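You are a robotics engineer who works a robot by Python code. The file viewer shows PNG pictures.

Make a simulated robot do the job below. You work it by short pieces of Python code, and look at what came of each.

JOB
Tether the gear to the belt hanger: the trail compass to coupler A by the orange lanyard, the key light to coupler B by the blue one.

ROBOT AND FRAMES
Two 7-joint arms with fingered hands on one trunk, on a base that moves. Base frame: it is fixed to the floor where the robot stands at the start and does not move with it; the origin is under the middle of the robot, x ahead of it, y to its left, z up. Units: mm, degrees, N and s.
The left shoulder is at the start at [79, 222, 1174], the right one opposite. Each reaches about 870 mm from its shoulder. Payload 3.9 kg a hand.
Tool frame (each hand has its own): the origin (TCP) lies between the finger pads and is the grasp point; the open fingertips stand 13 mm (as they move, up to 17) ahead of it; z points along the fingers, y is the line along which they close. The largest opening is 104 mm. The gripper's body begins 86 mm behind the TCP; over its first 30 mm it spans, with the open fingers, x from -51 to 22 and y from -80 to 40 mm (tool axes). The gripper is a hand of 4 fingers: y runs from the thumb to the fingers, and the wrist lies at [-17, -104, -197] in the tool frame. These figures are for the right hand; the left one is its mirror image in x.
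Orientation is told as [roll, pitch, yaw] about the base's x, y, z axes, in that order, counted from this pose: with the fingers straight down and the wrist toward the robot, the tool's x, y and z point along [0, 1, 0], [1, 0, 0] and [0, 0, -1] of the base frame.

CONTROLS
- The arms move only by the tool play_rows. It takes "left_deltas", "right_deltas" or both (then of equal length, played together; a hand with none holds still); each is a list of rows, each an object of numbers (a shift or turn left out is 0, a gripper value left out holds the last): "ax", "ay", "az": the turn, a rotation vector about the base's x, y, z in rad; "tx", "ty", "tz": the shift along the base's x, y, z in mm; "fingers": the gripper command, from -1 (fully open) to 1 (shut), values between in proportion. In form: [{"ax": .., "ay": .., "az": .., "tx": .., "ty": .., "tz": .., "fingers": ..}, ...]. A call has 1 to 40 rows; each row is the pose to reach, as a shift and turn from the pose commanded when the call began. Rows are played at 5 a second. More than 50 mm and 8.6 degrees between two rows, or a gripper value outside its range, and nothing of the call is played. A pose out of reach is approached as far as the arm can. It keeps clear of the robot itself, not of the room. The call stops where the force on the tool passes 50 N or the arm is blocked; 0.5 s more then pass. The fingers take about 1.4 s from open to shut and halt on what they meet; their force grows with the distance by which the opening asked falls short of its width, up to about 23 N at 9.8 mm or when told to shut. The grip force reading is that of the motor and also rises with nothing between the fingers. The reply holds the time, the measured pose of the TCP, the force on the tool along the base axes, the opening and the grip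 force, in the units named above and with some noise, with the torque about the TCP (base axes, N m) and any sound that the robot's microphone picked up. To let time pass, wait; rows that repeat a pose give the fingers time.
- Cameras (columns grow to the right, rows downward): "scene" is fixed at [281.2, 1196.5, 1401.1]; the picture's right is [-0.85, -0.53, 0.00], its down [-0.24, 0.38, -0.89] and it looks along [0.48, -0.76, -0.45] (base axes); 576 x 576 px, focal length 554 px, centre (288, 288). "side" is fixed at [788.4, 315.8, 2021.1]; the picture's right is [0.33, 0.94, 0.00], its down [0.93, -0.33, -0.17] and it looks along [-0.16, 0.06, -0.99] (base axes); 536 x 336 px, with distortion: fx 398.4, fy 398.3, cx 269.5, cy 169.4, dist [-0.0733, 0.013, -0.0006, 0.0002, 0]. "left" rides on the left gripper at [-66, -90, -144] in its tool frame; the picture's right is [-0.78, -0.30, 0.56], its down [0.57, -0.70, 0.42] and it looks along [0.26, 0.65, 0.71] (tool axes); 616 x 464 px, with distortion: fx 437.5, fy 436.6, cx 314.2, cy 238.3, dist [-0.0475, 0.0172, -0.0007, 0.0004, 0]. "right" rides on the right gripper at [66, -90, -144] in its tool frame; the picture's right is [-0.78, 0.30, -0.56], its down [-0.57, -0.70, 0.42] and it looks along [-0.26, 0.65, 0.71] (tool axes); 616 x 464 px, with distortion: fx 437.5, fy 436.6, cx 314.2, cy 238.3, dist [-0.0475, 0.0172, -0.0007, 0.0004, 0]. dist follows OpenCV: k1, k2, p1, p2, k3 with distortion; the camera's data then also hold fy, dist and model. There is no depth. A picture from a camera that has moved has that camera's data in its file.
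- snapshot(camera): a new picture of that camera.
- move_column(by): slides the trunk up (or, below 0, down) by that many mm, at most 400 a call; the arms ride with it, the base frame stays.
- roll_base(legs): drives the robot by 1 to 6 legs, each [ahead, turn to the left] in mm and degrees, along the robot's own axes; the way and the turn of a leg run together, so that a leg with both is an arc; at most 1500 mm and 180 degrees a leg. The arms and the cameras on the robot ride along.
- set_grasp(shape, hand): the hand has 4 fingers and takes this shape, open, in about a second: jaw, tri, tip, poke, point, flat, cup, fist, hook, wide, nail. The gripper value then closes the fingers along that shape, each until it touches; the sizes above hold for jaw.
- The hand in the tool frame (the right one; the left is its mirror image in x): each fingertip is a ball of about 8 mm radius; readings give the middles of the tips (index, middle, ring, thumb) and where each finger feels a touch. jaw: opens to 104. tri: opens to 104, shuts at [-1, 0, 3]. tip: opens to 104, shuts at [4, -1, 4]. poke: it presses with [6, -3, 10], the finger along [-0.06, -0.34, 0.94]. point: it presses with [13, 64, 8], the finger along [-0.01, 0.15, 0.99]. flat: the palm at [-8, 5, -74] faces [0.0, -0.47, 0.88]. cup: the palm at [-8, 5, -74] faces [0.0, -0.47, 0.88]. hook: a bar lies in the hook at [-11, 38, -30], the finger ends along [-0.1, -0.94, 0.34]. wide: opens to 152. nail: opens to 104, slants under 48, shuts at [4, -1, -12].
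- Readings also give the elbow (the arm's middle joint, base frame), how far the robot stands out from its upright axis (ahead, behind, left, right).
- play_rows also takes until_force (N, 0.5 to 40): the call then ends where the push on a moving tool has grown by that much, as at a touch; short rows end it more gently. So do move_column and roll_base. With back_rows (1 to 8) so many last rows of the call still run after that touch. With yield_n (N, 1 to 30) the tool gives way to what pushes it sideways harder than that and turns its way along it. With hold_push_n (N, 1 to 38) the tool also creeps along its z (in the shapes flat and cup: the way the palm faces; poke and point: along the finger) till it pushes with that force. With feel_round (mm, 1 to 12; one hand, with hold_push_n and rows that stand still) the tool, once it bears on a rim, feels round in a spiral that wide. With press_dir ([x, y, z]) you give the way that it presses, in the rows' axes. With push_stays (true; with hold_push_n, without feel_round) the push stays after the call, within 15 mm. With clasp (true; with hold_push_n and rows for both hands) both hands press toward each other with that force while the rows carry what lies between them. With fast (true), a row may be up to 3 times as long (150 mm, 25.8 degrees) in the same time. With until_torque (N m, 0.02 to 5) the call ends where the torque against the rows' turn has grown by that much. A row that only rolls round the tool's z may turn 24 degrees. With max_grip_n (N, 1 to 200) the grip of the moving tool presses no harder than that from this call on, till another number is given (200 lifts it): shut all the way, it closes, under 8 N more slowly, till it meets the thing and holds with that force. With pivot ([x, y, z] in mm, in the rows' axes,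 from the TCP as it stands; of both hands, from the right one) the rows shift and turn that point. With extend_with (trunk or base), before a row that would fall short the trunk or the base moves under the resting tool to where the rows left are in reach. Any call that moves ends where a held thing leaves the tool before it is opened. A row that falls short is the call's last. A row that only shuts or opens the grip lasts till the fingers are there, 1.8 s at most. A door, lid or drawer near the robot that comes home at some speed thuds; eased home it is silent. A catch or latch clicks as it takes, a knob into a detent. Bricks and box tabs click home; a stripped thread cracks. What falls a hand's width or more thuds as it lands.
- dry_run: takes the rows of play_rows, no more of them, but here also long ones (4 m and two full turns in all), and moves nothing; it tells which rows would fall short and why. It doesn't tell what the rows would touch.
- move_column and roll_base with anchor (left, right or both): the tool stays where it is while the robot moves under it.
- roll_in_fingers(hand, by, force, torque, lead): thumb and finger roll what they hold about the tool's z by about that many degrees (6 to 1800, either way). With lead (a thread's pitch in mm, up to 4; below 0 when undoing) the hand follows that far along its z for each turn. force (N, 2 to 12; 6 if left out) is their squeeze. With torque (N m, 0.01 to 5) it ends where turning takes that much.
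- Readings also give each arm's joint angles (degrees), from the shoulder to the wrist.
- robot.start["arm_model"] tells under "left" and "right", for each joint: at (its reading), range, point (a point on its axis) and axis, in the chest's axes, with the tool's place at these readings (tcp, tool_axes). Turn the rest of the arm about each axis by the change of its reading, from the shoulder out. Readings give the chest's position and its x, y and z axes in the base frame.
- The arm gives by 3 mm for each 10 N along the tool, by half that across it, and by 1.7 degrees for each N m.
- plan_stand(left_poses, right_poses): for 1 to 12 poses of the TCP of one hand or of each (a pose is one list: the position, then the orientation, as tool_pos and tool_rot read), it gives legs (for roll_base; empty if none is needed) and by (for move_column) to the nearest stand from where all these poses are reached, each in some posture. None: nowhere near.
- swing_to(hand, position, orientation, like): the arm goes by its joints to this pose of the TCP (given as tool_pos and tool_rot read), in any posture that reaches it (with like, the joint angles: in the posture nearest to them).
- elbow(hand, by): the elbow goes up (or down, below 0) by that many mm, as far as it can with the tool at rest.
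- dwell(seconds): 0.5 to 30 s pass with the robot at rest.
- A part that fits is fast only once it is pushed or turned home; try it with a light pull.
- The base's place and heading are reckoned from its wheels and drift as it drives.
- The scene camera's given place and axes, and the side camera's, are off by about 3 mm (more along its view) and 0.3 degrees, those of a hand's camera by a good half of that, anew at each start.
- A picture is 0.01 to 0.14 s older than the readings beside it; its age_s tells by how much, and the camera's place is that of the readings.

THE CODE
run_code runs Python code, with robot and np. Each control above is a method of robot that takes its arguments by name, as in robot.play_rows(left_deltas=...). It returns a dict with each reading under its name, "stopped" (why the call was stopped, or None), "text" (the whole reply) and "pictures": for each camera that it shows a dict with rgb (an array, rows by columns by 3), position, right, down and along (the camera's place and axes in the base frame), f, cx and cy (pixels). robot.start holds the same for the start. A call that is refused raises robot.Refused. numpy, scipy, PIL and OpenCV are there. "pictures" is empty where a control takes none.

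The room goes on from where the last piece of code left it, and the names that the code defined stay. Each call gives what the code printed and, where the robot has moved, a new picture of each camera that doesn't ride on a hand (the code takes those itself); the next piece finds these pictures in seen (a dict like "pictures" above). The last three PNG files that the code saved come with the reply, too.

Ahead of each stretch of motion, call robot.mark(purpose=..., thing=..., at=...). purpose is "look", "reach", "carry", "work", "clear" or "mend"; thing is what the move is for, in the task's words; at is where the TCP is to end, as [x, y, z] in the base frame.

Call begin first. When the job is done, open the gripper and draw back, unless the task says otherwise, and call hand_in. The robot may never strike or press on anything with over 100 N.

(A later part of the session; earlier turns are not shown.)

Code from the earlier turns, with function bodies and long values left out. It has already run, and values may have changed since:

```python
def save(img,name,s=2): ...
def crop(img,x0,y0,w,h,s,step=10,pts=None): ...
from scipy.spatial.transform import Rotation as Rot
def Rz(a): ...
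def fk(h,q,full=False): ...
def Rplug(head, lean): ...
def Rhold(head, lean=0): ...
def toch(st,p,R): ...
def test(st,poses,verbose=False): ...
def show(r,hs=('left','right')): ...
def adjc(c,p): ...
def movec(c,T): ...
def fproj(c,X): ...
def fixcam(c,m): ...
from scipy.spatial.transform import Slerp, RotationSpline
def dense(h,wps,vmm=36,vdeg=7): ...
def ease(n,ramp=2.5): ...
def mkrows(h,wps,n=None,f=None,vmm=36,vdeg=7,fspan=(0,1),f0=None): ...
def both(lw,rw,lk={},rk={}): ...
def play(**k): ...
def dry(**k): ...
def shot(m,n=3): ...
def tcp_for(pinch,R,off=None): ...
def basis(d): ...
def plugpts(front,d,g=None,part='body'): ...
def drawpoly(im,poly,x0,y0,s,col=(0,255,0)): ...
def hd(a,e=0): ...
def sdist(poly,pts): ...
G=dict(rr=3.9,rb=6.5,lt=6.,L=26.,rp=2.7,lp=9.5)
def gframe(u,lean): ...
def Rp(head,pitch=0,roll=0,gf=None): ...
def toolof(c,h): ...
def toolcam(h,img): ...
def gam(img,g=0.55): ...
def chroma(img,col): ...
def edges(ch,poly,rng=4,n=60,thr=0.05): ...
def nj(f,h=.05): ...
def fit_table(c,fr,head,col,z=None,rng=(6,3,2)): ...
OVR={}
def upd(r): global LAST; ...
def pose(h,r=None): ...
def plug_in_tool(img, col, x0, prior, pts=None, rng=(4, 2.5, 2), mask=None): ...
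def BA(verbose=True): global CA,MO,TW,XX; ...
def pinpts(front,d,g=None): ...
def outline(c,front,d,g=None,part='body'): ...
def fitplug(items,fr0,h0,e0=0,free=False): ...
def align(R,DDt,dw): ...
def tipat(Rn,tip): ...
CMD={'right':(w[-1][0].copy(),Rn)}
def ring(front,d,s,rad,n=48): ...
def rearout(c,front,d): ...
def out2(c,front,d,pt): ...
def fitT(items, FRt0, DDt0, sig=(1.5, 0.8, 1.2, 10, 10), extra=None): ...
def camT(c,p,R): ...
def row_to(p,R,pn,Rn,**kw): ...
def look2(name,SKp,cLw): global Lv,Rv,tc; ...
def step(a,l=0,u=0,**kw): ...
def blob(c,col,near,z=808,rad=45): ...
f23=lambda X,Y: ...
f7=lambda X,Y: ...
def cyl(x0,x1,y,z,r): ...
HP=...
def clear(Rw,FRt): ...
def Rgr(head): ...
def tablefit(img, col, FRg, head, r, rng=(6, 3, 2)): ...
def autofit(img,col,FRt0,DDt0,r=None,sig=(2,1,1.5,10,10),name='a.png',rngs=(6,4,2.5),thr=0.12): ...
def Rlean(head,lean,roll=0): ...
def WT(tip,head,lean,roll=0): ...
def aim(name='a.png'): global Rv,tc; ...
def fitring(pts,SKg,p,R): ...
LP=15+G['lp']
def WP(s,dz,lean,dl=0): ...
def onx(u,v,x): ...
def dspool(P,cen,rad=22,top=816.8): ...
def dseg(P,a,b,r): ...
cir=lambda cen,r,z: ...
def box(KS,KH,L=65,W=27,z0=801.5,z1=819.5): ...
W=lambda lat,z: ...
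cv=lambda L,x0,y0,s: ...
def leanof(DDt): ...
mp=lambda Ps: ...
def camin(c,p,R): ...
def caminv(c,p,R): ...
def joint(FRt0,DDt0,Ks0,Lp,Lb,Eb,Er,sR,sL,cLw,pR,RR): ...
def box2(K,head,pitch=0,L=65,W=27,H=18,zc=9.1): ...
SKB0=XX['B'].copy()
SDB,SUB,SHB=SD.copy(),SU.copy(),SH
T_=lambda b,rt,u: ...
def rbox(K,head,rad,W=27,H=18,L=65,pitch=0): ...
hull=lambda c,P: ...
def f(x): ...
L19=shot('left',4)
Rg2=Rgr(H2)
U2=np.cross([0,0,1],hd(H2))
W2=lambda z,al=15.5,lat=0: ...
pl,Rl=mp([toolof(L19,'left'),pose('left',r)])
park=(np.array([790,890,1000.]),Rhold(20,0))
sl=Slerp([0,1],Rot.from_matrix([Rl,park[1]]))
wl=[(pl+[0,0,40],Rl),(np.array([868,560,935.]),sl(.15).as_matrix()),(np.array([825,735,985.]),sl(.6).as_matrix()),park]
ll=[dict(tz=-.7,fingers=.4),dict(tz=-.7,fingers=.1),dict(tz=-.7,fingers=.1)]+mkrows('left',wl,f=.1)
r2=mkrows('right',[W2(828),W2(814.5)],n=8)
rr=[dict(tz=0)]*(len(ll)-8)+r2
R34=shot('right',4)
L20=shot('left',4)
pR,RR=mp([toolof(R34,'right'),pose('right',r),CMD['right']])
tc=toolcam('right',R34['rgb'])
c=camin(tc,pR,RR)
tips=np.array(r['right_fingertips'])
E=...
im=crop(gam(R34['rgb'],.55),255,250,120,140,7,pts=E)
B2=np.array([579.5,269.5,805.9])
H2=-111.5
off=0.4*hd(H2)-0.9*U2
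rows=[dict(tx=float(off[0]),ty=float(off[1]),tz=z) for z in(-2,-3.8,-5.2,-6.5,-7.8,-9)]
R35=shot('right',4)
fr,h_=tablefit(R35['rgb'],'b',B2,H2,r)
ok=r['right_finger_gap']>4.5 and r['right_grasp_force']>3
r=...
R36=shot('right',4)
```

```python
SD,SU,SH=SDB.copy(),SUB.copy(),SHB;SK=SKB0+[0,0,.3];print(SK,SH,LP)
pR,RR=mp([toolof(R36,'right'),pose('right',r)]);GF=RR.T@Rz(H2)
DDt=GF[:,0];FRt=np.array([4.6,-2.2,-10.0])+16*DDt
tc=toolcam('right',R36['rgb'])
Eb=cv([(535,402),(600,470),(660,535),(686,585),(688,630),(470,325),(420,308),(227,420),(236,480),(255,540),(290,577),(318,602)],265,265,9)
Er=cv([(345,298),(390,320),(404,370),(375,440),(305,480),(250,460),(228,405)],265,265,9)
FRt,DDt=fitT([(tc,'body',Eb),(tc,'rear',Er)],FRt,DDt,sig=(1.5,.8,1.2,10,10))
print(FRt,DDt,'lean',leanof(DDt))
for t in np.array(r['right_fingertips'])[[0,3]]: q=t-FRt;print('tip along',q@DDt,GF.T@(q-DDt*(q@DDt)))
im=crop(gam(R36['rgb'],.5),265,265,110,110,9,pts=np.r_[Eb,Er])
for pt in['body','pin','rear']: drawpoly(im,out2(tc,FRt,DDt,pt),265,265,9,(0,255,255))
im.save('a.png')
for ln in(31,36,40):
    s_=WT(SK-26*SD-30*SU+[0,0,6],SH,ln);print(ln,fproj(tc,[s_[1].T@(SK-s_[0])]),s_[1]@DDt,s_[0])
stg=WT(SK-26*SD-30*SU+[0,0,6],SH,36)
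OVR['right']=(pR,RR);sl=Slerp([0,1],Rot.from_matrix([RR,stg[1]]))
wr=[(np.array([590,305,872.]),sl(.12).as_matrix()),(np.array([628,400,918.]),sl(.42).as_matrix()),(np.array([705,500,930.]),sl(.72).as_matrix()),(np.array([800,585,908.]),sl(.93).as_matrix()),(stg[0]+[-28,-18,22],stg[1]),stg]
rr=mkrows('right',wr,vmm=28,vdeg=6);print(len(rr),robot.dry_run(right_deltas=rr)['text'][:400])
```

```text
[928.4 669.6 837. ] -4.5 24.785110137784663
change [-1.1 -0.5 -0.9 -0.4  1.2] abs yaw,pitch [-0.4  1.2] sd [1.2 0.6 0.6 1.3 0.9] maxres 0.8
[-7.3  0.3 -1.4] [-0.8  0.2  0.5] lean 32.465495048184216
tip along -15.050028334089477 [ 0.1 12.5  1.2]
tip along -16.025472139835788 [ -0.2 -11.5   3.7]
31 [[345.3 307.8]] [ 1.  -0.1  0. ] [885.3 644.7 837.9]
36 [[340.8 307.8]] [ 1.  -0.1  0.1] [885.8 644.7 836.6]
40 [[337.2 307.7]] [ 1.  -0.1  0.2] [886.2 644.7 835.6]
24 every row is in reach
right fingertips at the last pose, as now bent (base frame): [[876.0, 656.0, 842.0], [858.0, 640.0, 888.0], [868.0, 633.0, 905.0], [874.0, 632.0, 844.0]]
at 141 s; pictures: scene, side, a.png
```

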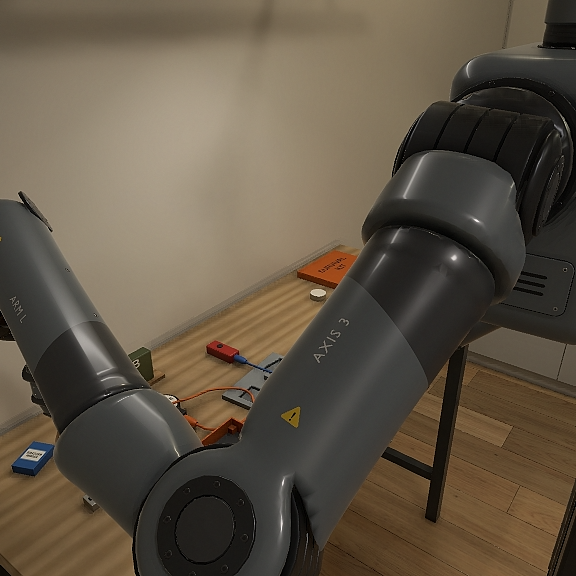

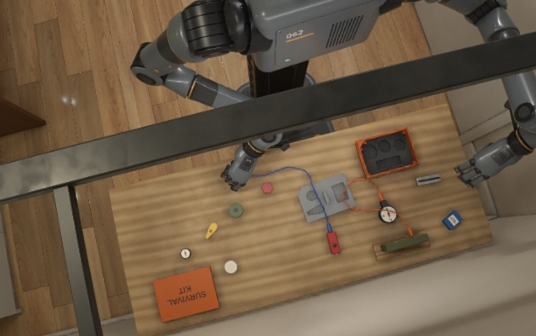

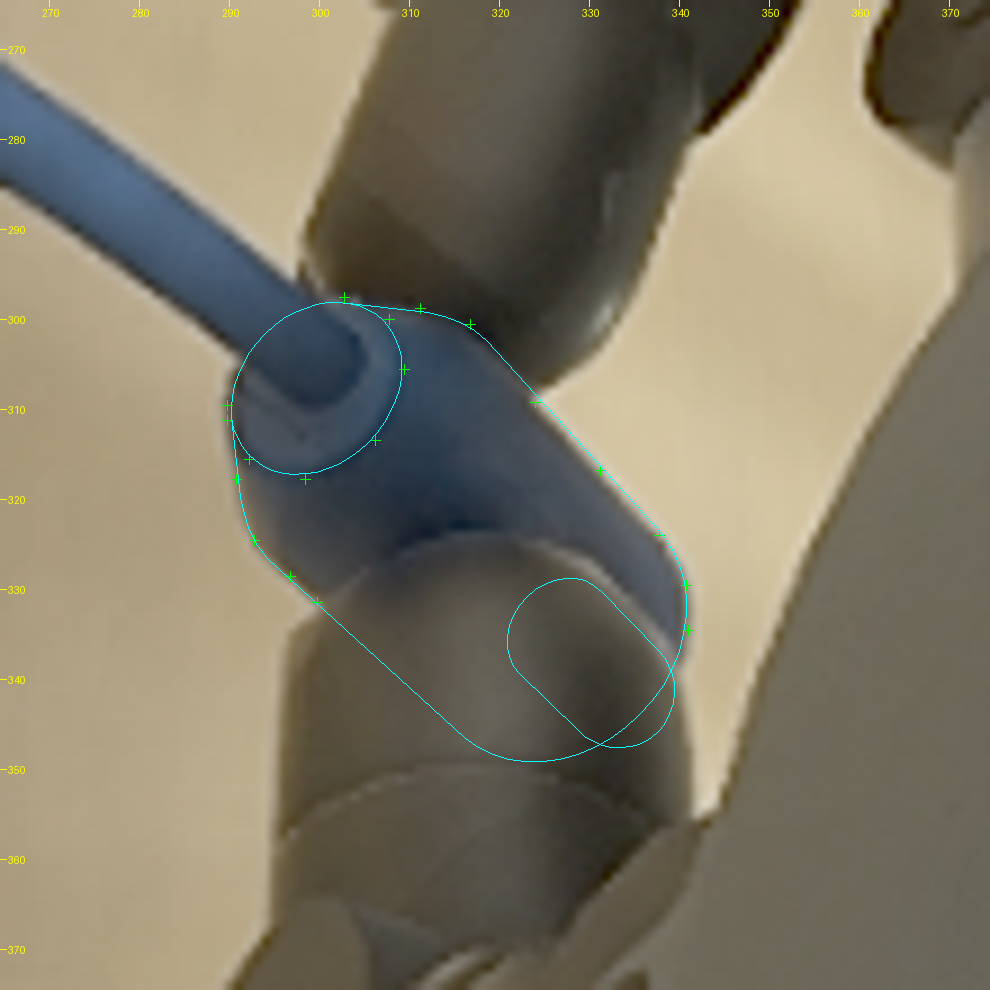

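```python
stg=WT(SK-26*SD-30*SU+[0,0,6],SH,34)
OVR['right']=(pR,RR);sl=Slerp([0,1],Rot.from_matrix([RR,stg[1]]))
wr=[(np.array([590,305,872.]),sl(.12).as_matrix()),(np.array([628,400,918.]),sl(.42).as_matrix()),(np.array([705,500,930.]),sl(.72).as_matrix()),(np.array([800,585,908.]),sl(.93).as_matrix()),(stg[0]+[-28,-18,22],stg[1]),stg]
rr=mkrows('right',wr,vmm=28,vdeg=6)
robot.mark(purpose='carry',thing='free plug of the blue lanyard to coupler B',at=[float(v) for v in stg[0]])
r=play(right_deltas=rr);CMD['right']=stg
R37=shot('right',6);L21=shot('left',4)
save(np.hstack([L21['rgb'],R37['rgb']]),'c.png',1.5)
print(stg[0],toolof(R37,'right')[0])
pR,RR=mp([toolof(R37,'right'),pose('right',r),CMD['right']]);tc=toolcam('right',R37['rgb']);cRw=camin(tc,pR,RR)
im=crop(gam(R37['rgb'],.45),275,280,90,80,12);im.save('b.png')
for pt in['body','pin','rear']: drawpoly(im,out2(tc,FRt,DDt,pt),275,280,12,(0,255,255))
drawpoly(im,fproj(cRw,ring(SK,SD,0,3.6)),275,280,12,(255,255,0)).save('a.png')
```

```text
t 146.2 stopped None base [303.9, 567.9, -0.2] chest [307.9, 569.2, 1290.2]
right [886.5, 644.3, 836.6] [-34.2, -9.6, 73.4] F [-0.5, -0.1, 0.2] M [-0.01, 0.01, 0.0] gap 6.4 g 6.2 
   tips [[7.5, 8.4, -11.9], [-10.9, -2.7, -57.8], [-30.8, -3.6, -65.0], [0.5, -13.6, -13.0]] q [35.1, 24.5, -72.8, 81.2, -8.6, -26.1, 20.5]
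  >> right_touch: [[5.9, 3.2, -7.6], -, -, [2.8, -7.8, -12.3]] | right joints allow a turn about the tool's z of: [50.0, -60.0]
[885.6 644.7 837.1] [886.5 646.6 837.1]
at 147 s; pictures: scene, side, c.png, b.png, a.png
```

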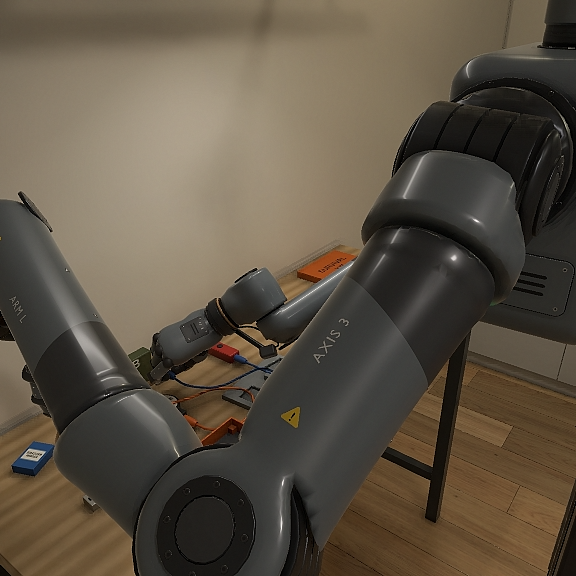

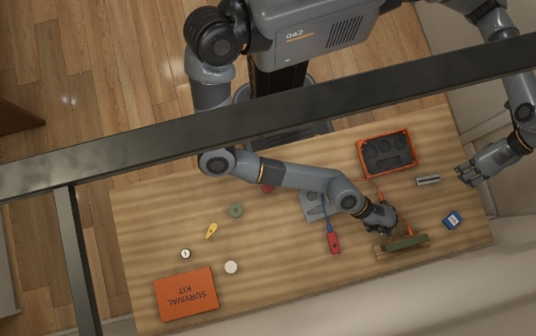

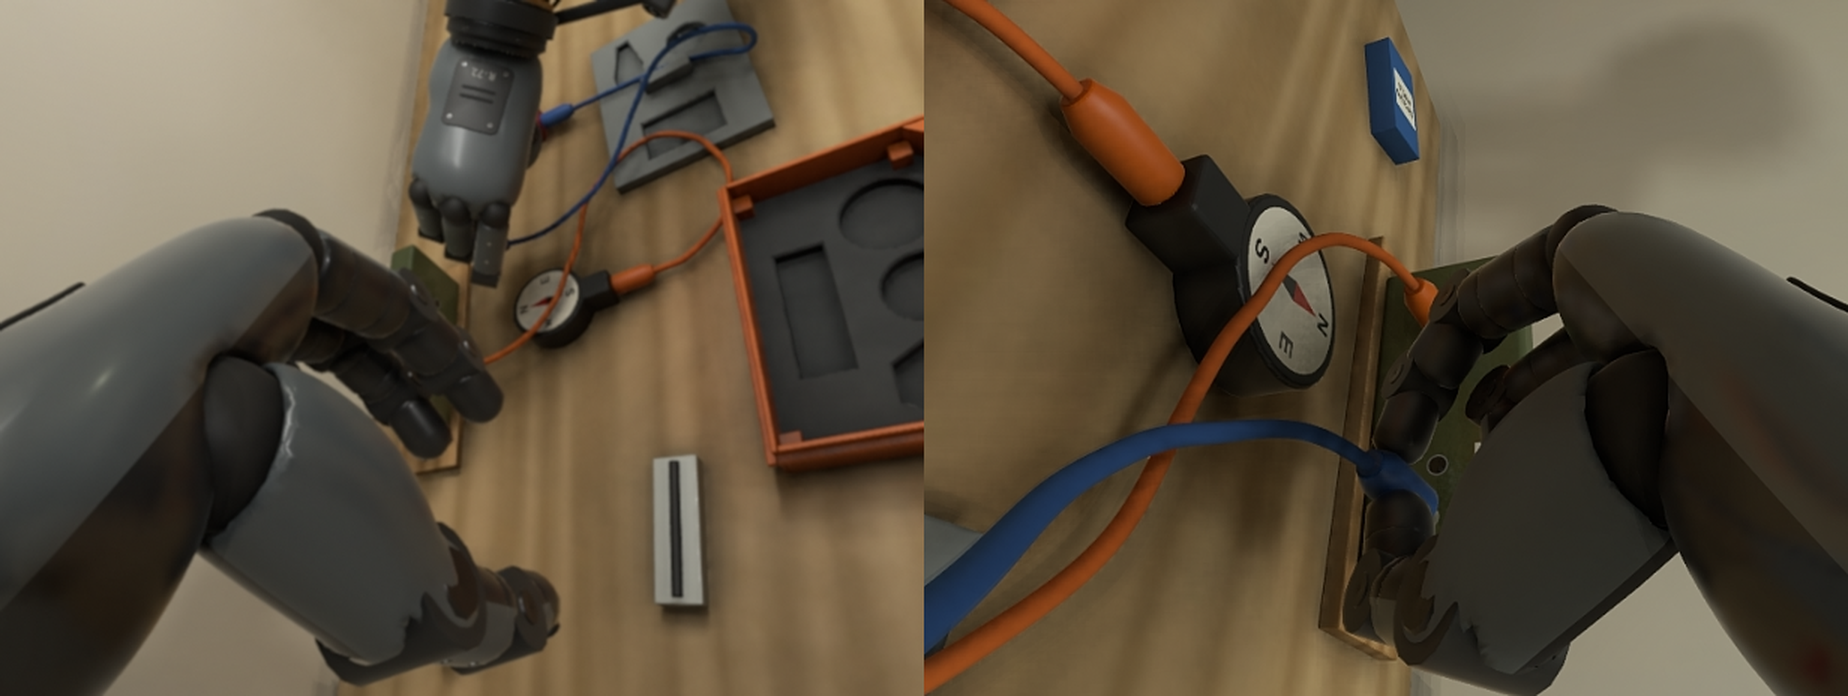

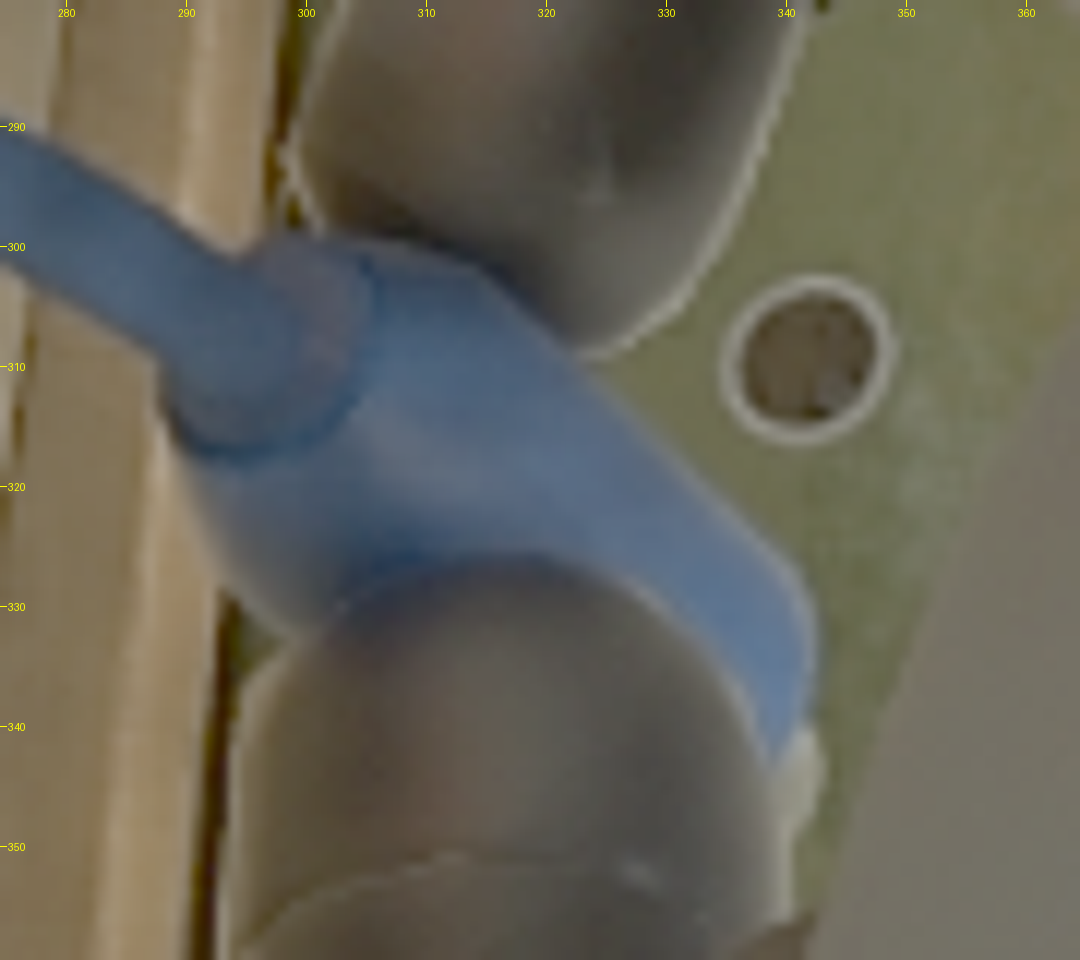

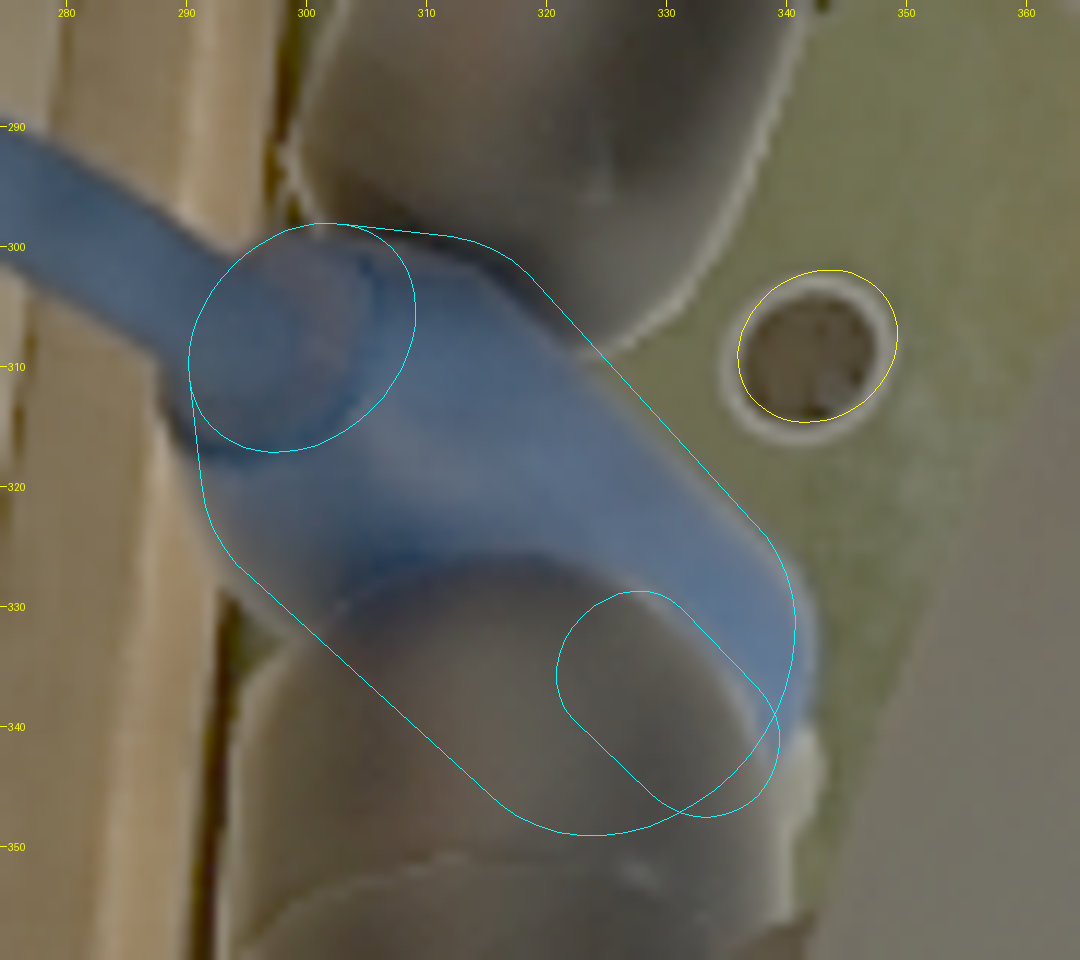

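```python
Eb=cv([(590,365),(660,432),(730,503),(790,566),(817,625),(815,690),(480,272),(420,248),(163,420),(185,500),(215,570),(255,612),(285,634)],275,280,12)
Er=cv([(300,232),(355,250),(378,310),(352,390),(300,445),(240,464),(185,440),(160,375)],275,280,12)
Ep=cv([(815,732),(826,765),(820,800),(803,828)],275,280,12)
FRt,DDt=fitT([(tc,'body',Eb),(tc,'rear',Er),(tc,'pin',Ep)],FRt,DDt,sig=(1.0,.7,.9,8,10))
print(FRt,DDt,'lean',leanof(DDt))
for t in np.array(r['right_fingertips'])[[0,3]]: q=t-FRt;print('tip along',q@DDt,GF.T@(q-DDt*(q@DDt)))
Pr=cv([(815,282),(868,297),(889,350),(862,410),(800,437),(748,418),(728,368),(752,312)],275,280,12)
SK0=SK.copy();SK=fitring(Pr,SK0,pR,RR)
dw=RR@DDt;print('plug heading,pitch',np.degrees([np.arctan2(dw[1],dw[0]),np.arcsin(dw[2])]))
im=crop(gam(R37['rgb'],.45),275,280,90,80,12,pts=np.r_[Eb,Er,Ep])
for pt in['body','pin','rear']: drawpoly(im,out2(tc,FRt,DDt,pt),275,280,12,(0,255,255))
drawpoly(im,fproj(cRw,ring(SK,SD,0,3.6)),275,280,12,(255,255,0)).save('a.png')
for ln in(24,28,31,33,36,40,46):
    R_=Rlean(SH,ln);d=R_@DDt;print(ln,np.degrees([np.arctan2(d[1],d[0]),np.arcsin(d[2])]),[ (s,min(clear(Rz(-SH)@R_,FRt+(9.8-s)*(R_.T@SD)).values())) for s in(0,4.2,8.5,9.8,13)])
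```

```text
change [ 0.2 -0.6 -0.1 -2.   5.3] abs yaw,pitch [-2.4  6.5] sd [0.8 0.4 0.4 0.6 0.5] maxres 0.8
[-8.2 -0.5 -2.3] [-0.9  0.2  0.4] lean 26.870107951252937
tip along -16.432179014872233 [ 0.2 11.9  2.7]
tip along -14.798228194328551 [ -1.  -11.1   4.4]
ring shift left,up [-0.6 -0.4]
plug heading,pitch [-7.4  8.8]
24 [-7.4 -1.4] [(0, 0.5), (4.2, -2.6), (8.5, -6.0), (9.8, -6.1), (13, -7.1)]
28 [-7.4  2.7] [(0, 2.0), (4.2, -0.7), (8.5, -4.9), (9.8, -5.6), (13, -5.8)]
31 [-7.5  5.7] [(0, 3.7), (4.2, 0.7), (8.5, -3.6), (9.8, -4.6), (13, -5.4)]
33 [-7.5  7.7] [(0, 4.2), (4.2, 1.6), (8.5, -2.7), (9.8, -4.0), (13, -5.3)]
36 [-7.5 10.7] [(0, 5.3), (4.2, 2.8), (8.5, -1.3), (9.8, -2.6), (13, -5.0)]
40 [-7.5 14.7] [(0, 7.3), (4.2, 4.8), (8.5, 0.5), (9.8, -0.8), (13, -4.0)]
46 [-7.6 20.7] [(0, 10.3), (4.2, 7.1), (8.5, 3.3), (9.8, 2.0), (13, -1.2)]
at 147 s; pictures: a.png
```

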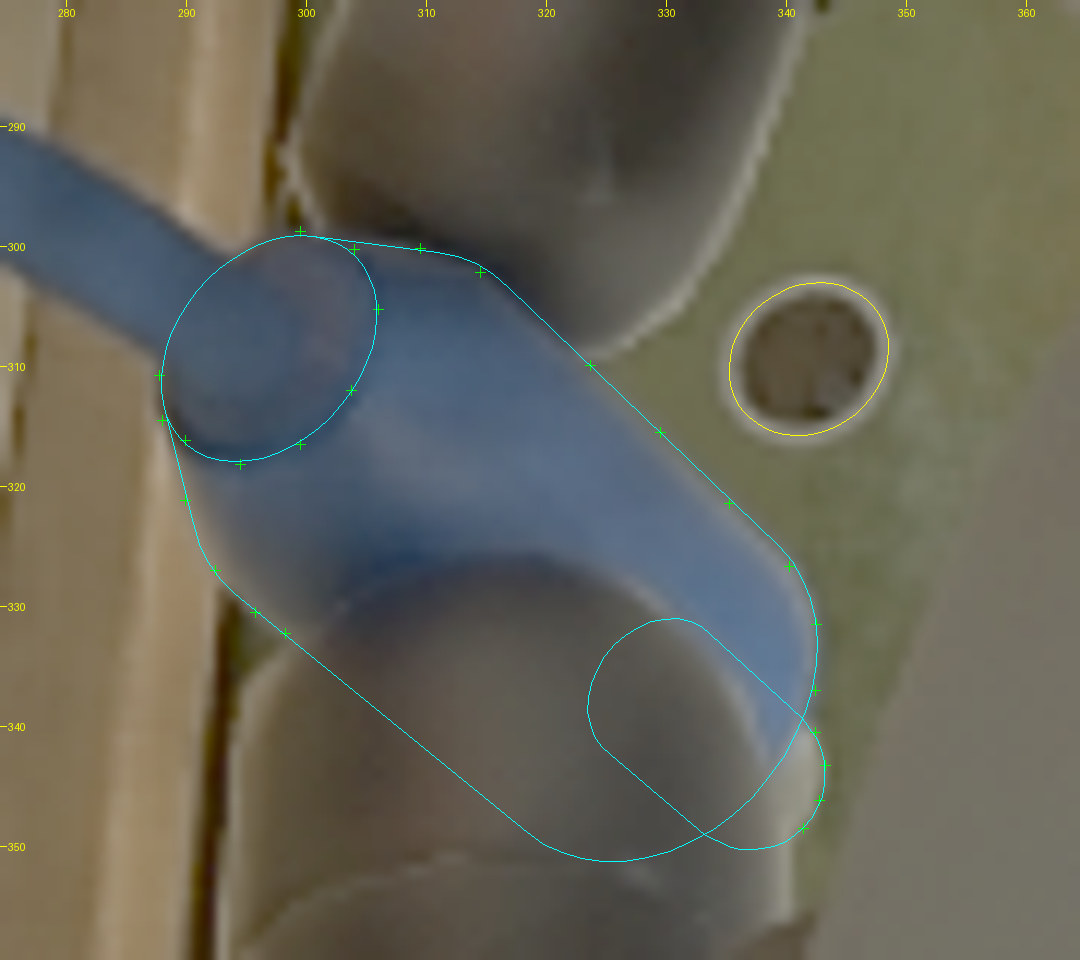

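```python
HB=SH+2.5
OVR['right']=(pR,RR)
wp=[WT(SK-17*SD-12*SU+[0,0,2],SH+1.5,31.5),WT(SK-10*SD-2*SU,HB,30.2),WT(SK-5*SD,HB,30)]
rr=mkrows('right',wp,vmm=10)
robot.mark(purpose='carry',thing='free plug of the blue lanyard to coupler B',at=[float(v) for v in wp[-1][0]])
r=play(right_deltas=rr);CMD['right']=wp[-1]
R38=shot('right',8);L22=shot('left',4)
save(np.hstack([L22['rgb'],R38['rgb']]),'c.png',1.5)
print(wp[-1][0],toolof(R38,'right')[0])
pR,RR=mp([toolof(R38,'right'),pose('right',r),CMD['right']]);tc=toolcam('right',R38['rgb']);cRw=camin(tc,pR,RR)
im=crop(gam(R38['rgb'],.45),275,285,90,80,12);im.save('b.png')
for pt in['body','pin','rear']: drawpoly(im,out2(tc,FRt,DDt,pt),275,285,12,(0,255,255))
drawpoly(im,fproj(cRw,ring(SK,SD,0,3.6)),275,285,12,(255,255,0)).save('a.png')
```

```text
t 148.1 stopped None base [303.9, 567.9, -0.2] chest [308.1, 569.4, 1290.2]
right [908.3, 671.6, 828.8] [-30.2, -9.0, 75.3] F [-0.6, -0.4, -0.2] M [-0.01, 0.03, -0.01] gap 6.6 g 6.5 
   tips [[8.1, 8.2, -12.4], [-10.9, -2.7, -57.8], [-30.8, -3.6, -65.0], [1.2, -14.8, -13.0]] q [43.3, 20.3, -77.4, 72.5, 3.8, -21.7, 18.2]
  >> right_touch: [[5.1, 2.8, -7.8], -, -, [2.5, -9.3, -10.9]] | right joints allow a turn about the tool's z of: [40.0, -50.0]
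[908.3 673.2 829.8] [908.1 672.8 829.7]
at 151 s; pictures: scene, side, c.png, b.png, a.png
```

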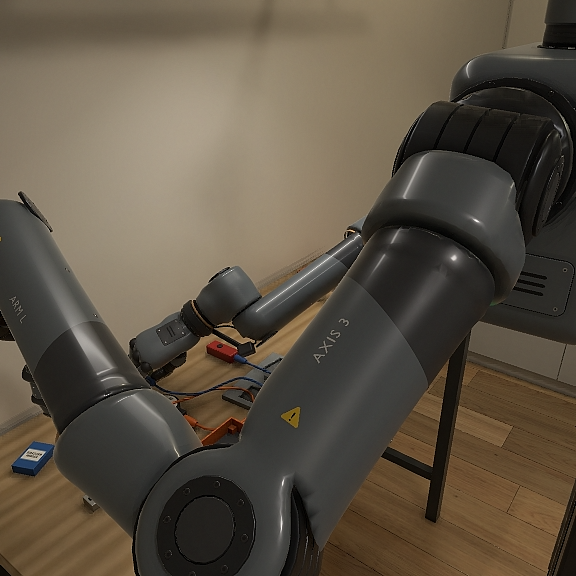

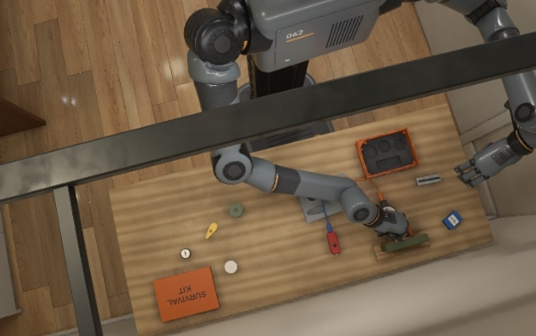

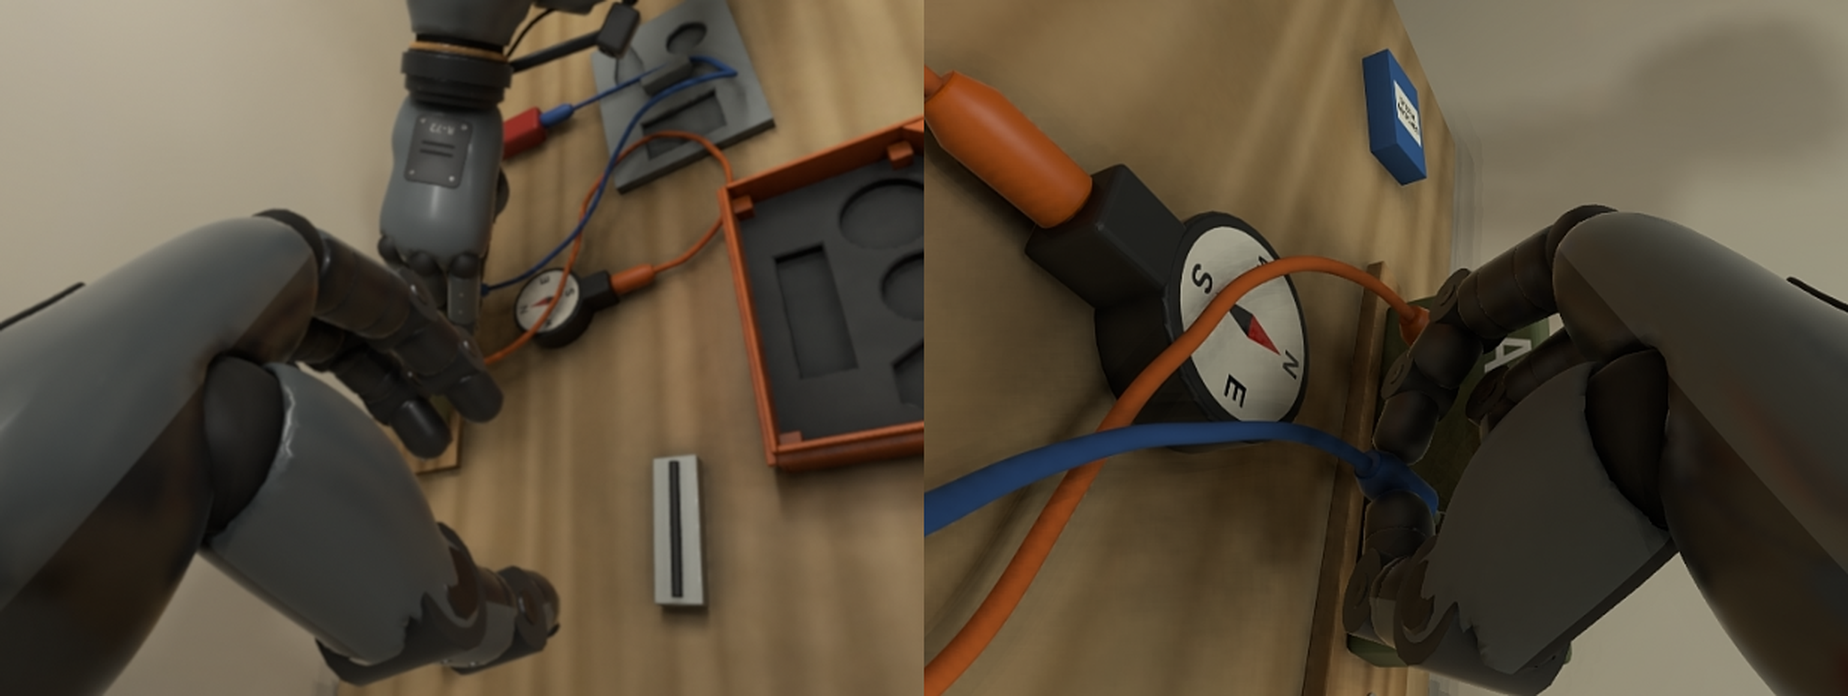

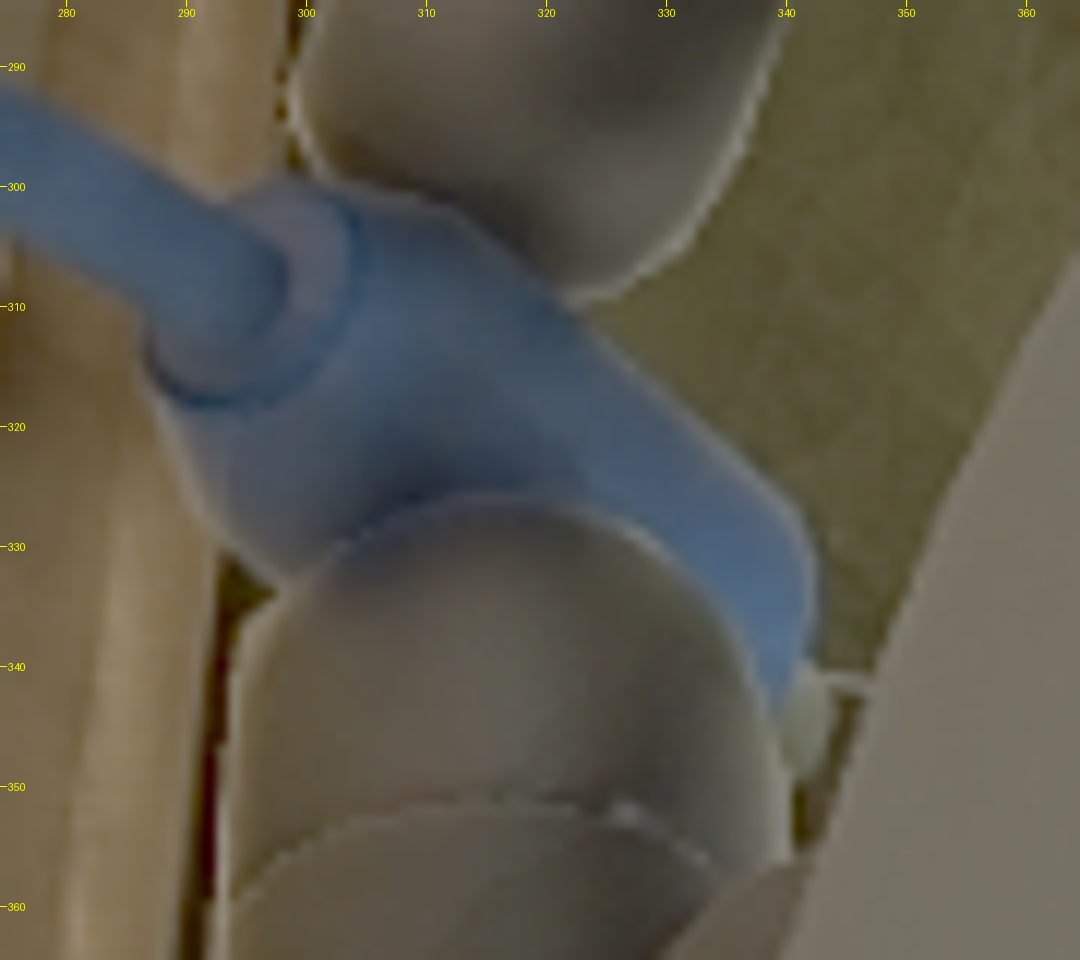

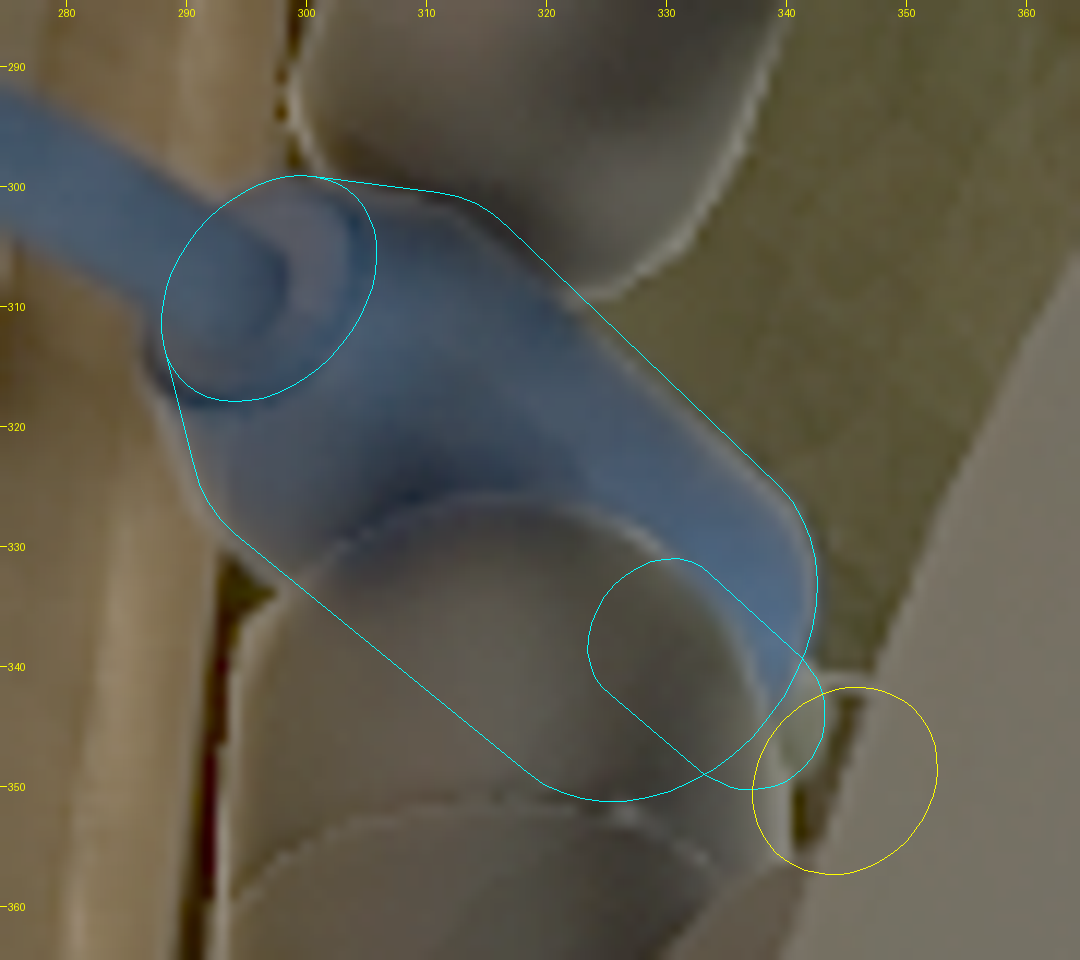

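```python
Eb=cv([(580,318),(660,392),(730,452),(790,510),(817,570),(815,630),(462,220),(410,200),(146,375),(170,445),(200,510),(245,560),(278,585)],275,285,12)
Er=cv([(290,175),(345,195),(366,250),(340,330),(285,388),(220,410),(168,388),(143,335)],275,285,12)
Ep=cv([(822,675),(833,710),(828,745),(810,775)],275,285,12)
FRt,DDt=fitT([(tc,'body',Eb),(tc,'rear',Er),(tc,'pin',Ep)],FRt,DDt,sig=(.7,.5,.7,4,5))
print(FRt,DDt,'lean',leanof(DDt))
Pr=cv([(836,679),(854,682),(870,687)],275,285,12)
SK1=SK.copy();SK=fitring(Pr,SK1,pR,RR)
dw=RR@DDt;print('plug heading,pitch',np.degrees([np.arctan2(dw[1],dw[0]),np.arcsin(dw[2])]))
t=pR+RR@(FRt+G['lp']*DDt)-SK;print('tip rel',t@SD,t@SU,t[2])
Cp=FRt-15*DDt;t=pR+RR@Cp-SK;print('pinch rel',t@SD,t@SU,t[2])
im=crop(gam(R38['rgb'],.45),275,285,90,80,12,pts=np.r_[Eb,Er,Ep,Pr])
for pt in['body','pin','rear']: drawpoly(im,out2(tc,FRt,DDt,pt),275,285,12,(0,255,255))
drawpoly(im,fproj(cRw,ring(SK,SD,0,3.6)),275,285,12,(255,255,0)).save('a.png')
def clr(p,R): # hand parts against the hanger's face and top edge
    o={}
    for k,P in HP.items():
        Q=p+P@R.T-SK;a=-Q@SD;u=Q[:,2]-30.5
        o[k]=round(float(np.where((a>0)&(u>0),np.hypot(a,u),np.maximum(a,u)).min()),1)
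    return o
def WB(s,dz,lean,dl=0): R=Rlean(HB,lean);return (SK+(s-LP)*SD+dl*SU+[0,0,dz]-R@Cp,R)
for a in[(0,-2.7,30),(2,-2.2,31),(4.2,-1.5,33),(6,-.5,40),(8.5,0,46),(14,0,46),(14,0,50)]: print(a,clr(*WB(*a)))
```

```text
change [ 0.  -0.3 -0.2 -0.4  1.5] abs yaw,pitch [-2.8  8. ] sd [0.6 0.3 0.3 0.7 0.5] maxres 1.2
[-8.4 -0.9 -2.4] [-0.9  0.2  0.4] lean 25.308648991234854
ring shift left,up [ 0.5 -0.6]
plug heading,pitch [-5.3  6.3]
tip rel -5.053411459203383 -1.614729014507212 0.5967166032751265
pinch rel -29.685050736526104 -1.2654195518380542 -2.1349521089329073
(0, -2.7, 30) {'midPIP': 5.5, 'midDIP': 13.2, 'ringPIP': 2.3, 'ringDIP': 9.1, 'idxDIP': 15.7, 'thIP': 18.5, 'knuck': 45.6}
(2, -2.2, 31) {'midPIP': 4.0, 'midDIP': 11.8, 'ringPIP': 2.2, 'ringDIP': 9.2, 'idxDIP': 13.9, 'thIP': 16.6, 'knuck': 45.7}
(4.2, -1.5, 33) {'midPIP': 2.8, 'midDIP': 10.6, 'ringPIP': 2.7, 'ringDIP': 9.9, 'idxDIP': 12.1, 'thIP': 14.6, 'knuck': 46.4}
(6, -0.5, 40) {'midPIP': 4.6, 'midDIP': 12.4, 'ringPIP': 6.8, 'ringDIP': 13.7, 'idxDIP': 11.7, 'thIP': 13.3, 'knuck': 50.4}
(8.5, 0, 46) {'midPIP': 5.4, 'midDIP': 13.1, 'ringPIP': 9.1, 'ringDIP': 15.8, 'idxDIP': 10.5, 'thIP': 11.3, 'knuck': 52.7}
(14, 0, 46) {'midPIP': 0.6, 'midDIP': 7.6, 'ringPIP': 5.2, 'ringDIP': 11.9, 'idxDIP': 5.0, 'thIP': 5.8, 'knuck': 49.0}
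(14, 0, 50) {'midPIP': 2.5, 'midDIP': 9.7, 'ringPIP': 7.1, 'ringDIP': 13.9, 'idxDIP': 5.8, 'thIP': 6.2, 'knuck': 51.0}
at 151 s; pictures: a.png
```

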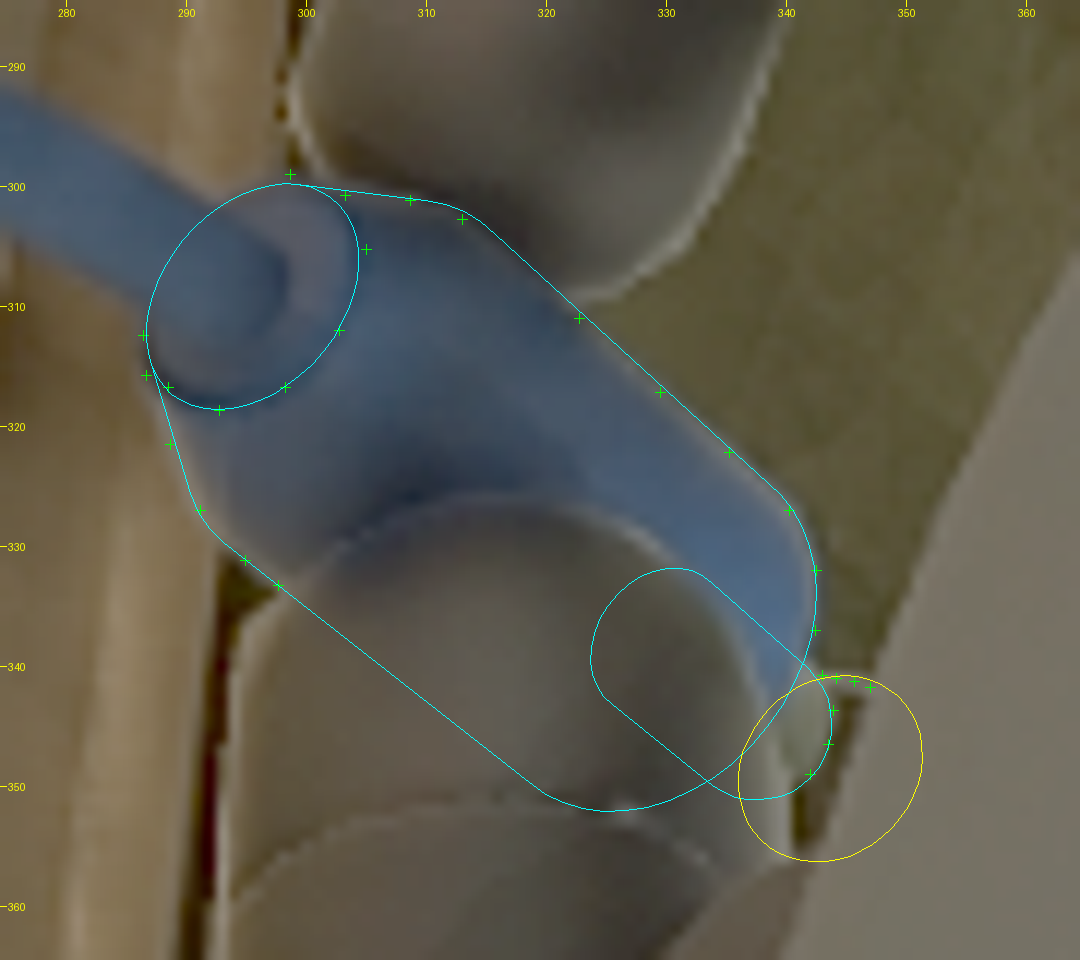

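```python
seq=[(-3.2,-2.55,30,0),(-1.2,-2.7,30,.25),(1,-2.6,30.4,.25),(2.7,-2.2,31.5,.2),(4.2,-1.5,33,.1)]
rows=[row_to(pR,RR,*WB(*a)) for a in seq];print([[round(v,2) for v in q.values()] for q in rows])
robot.mark(purpose='work',thing='blue lanyard plug into coupler B',at=[float(v) for v in WB(9.8,0,46)[0]])
r=play(right_deltas=rows,until_force=3.5);CMD['right']=WB(*seq[-1])
R39=shot('right',6)
print(CMD['right'][0],toolof(R39,'right')[0])
pR,RR=mp([toolof(R39,'right'),pose('right',r)]+([] if r['stopped'] else [CMD['right']]));tc=toolcam('right',R39['rgb']);cRw=camin(tc,pR,RR)
t=pR+RR@Cp-SK;print('pinch rel',t@SD+LP,t@SU,t[2])
im=crop(gam(R39['rgb'],.45),275,285,90,80,12);im.save('b.png')
for pt in['body','pin','rear']: drawpoly(im,out2(tc,FRt,DDt,pt),275,285,12,(0,255,255))
drawpoly(im,fproj(cRw,ring(SK,SD,0,3.6)),275,285,12,(255,255,0)).save('a.png')
```

```text
[[1.78, 1.12, -0.44, 0.0, 0.0, -0.0], [3.8, 1.21, -0.59, 0.0, 0.0, -0.0], [6.02, 1.04, -0.42, 0.0, -0.0, -0.0], [7.8, 0.85, 0.16, -0.0, -0.02, -0.0], [9.39, 0.63, 1.12, -0.0, -0.05, -0.0]]
t 153.0 stopped None base [303.8, 567.9, -0.2] chest [307.5, 569.2, 1290.2]
right [915.7, 672.4, 828.7] [-32.6, -9.8, 75.8] F [-2.5, -0.8, -1.0] M [-0.01, 0.02, 0.01] gap 6.5 g 9.6 
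   tips [[8.1, 8.2, -12.4], [-10.9, -2.7, -57.8], [-30.8, -3.6, -65.0], [1.2, -14.8, -13.0]] q [41.6, 18.5, -75.1, 69.8, -0.7, -20.2, 17.9]
  >> right_touch: [[5.1, 3.5, -8.7], -, -, [0.6, -8.2, -8.4]] | right joints allow a turn about the tool's z of: [30.0, -50.0]
[917.6 673.2 830.5] [916.2 674.7 830.3]
pinch rel 3.092197442204501 0.236753986479909 -2.1824016544753704
at 153 s; pictures: scene, side, b.png, a.png
```

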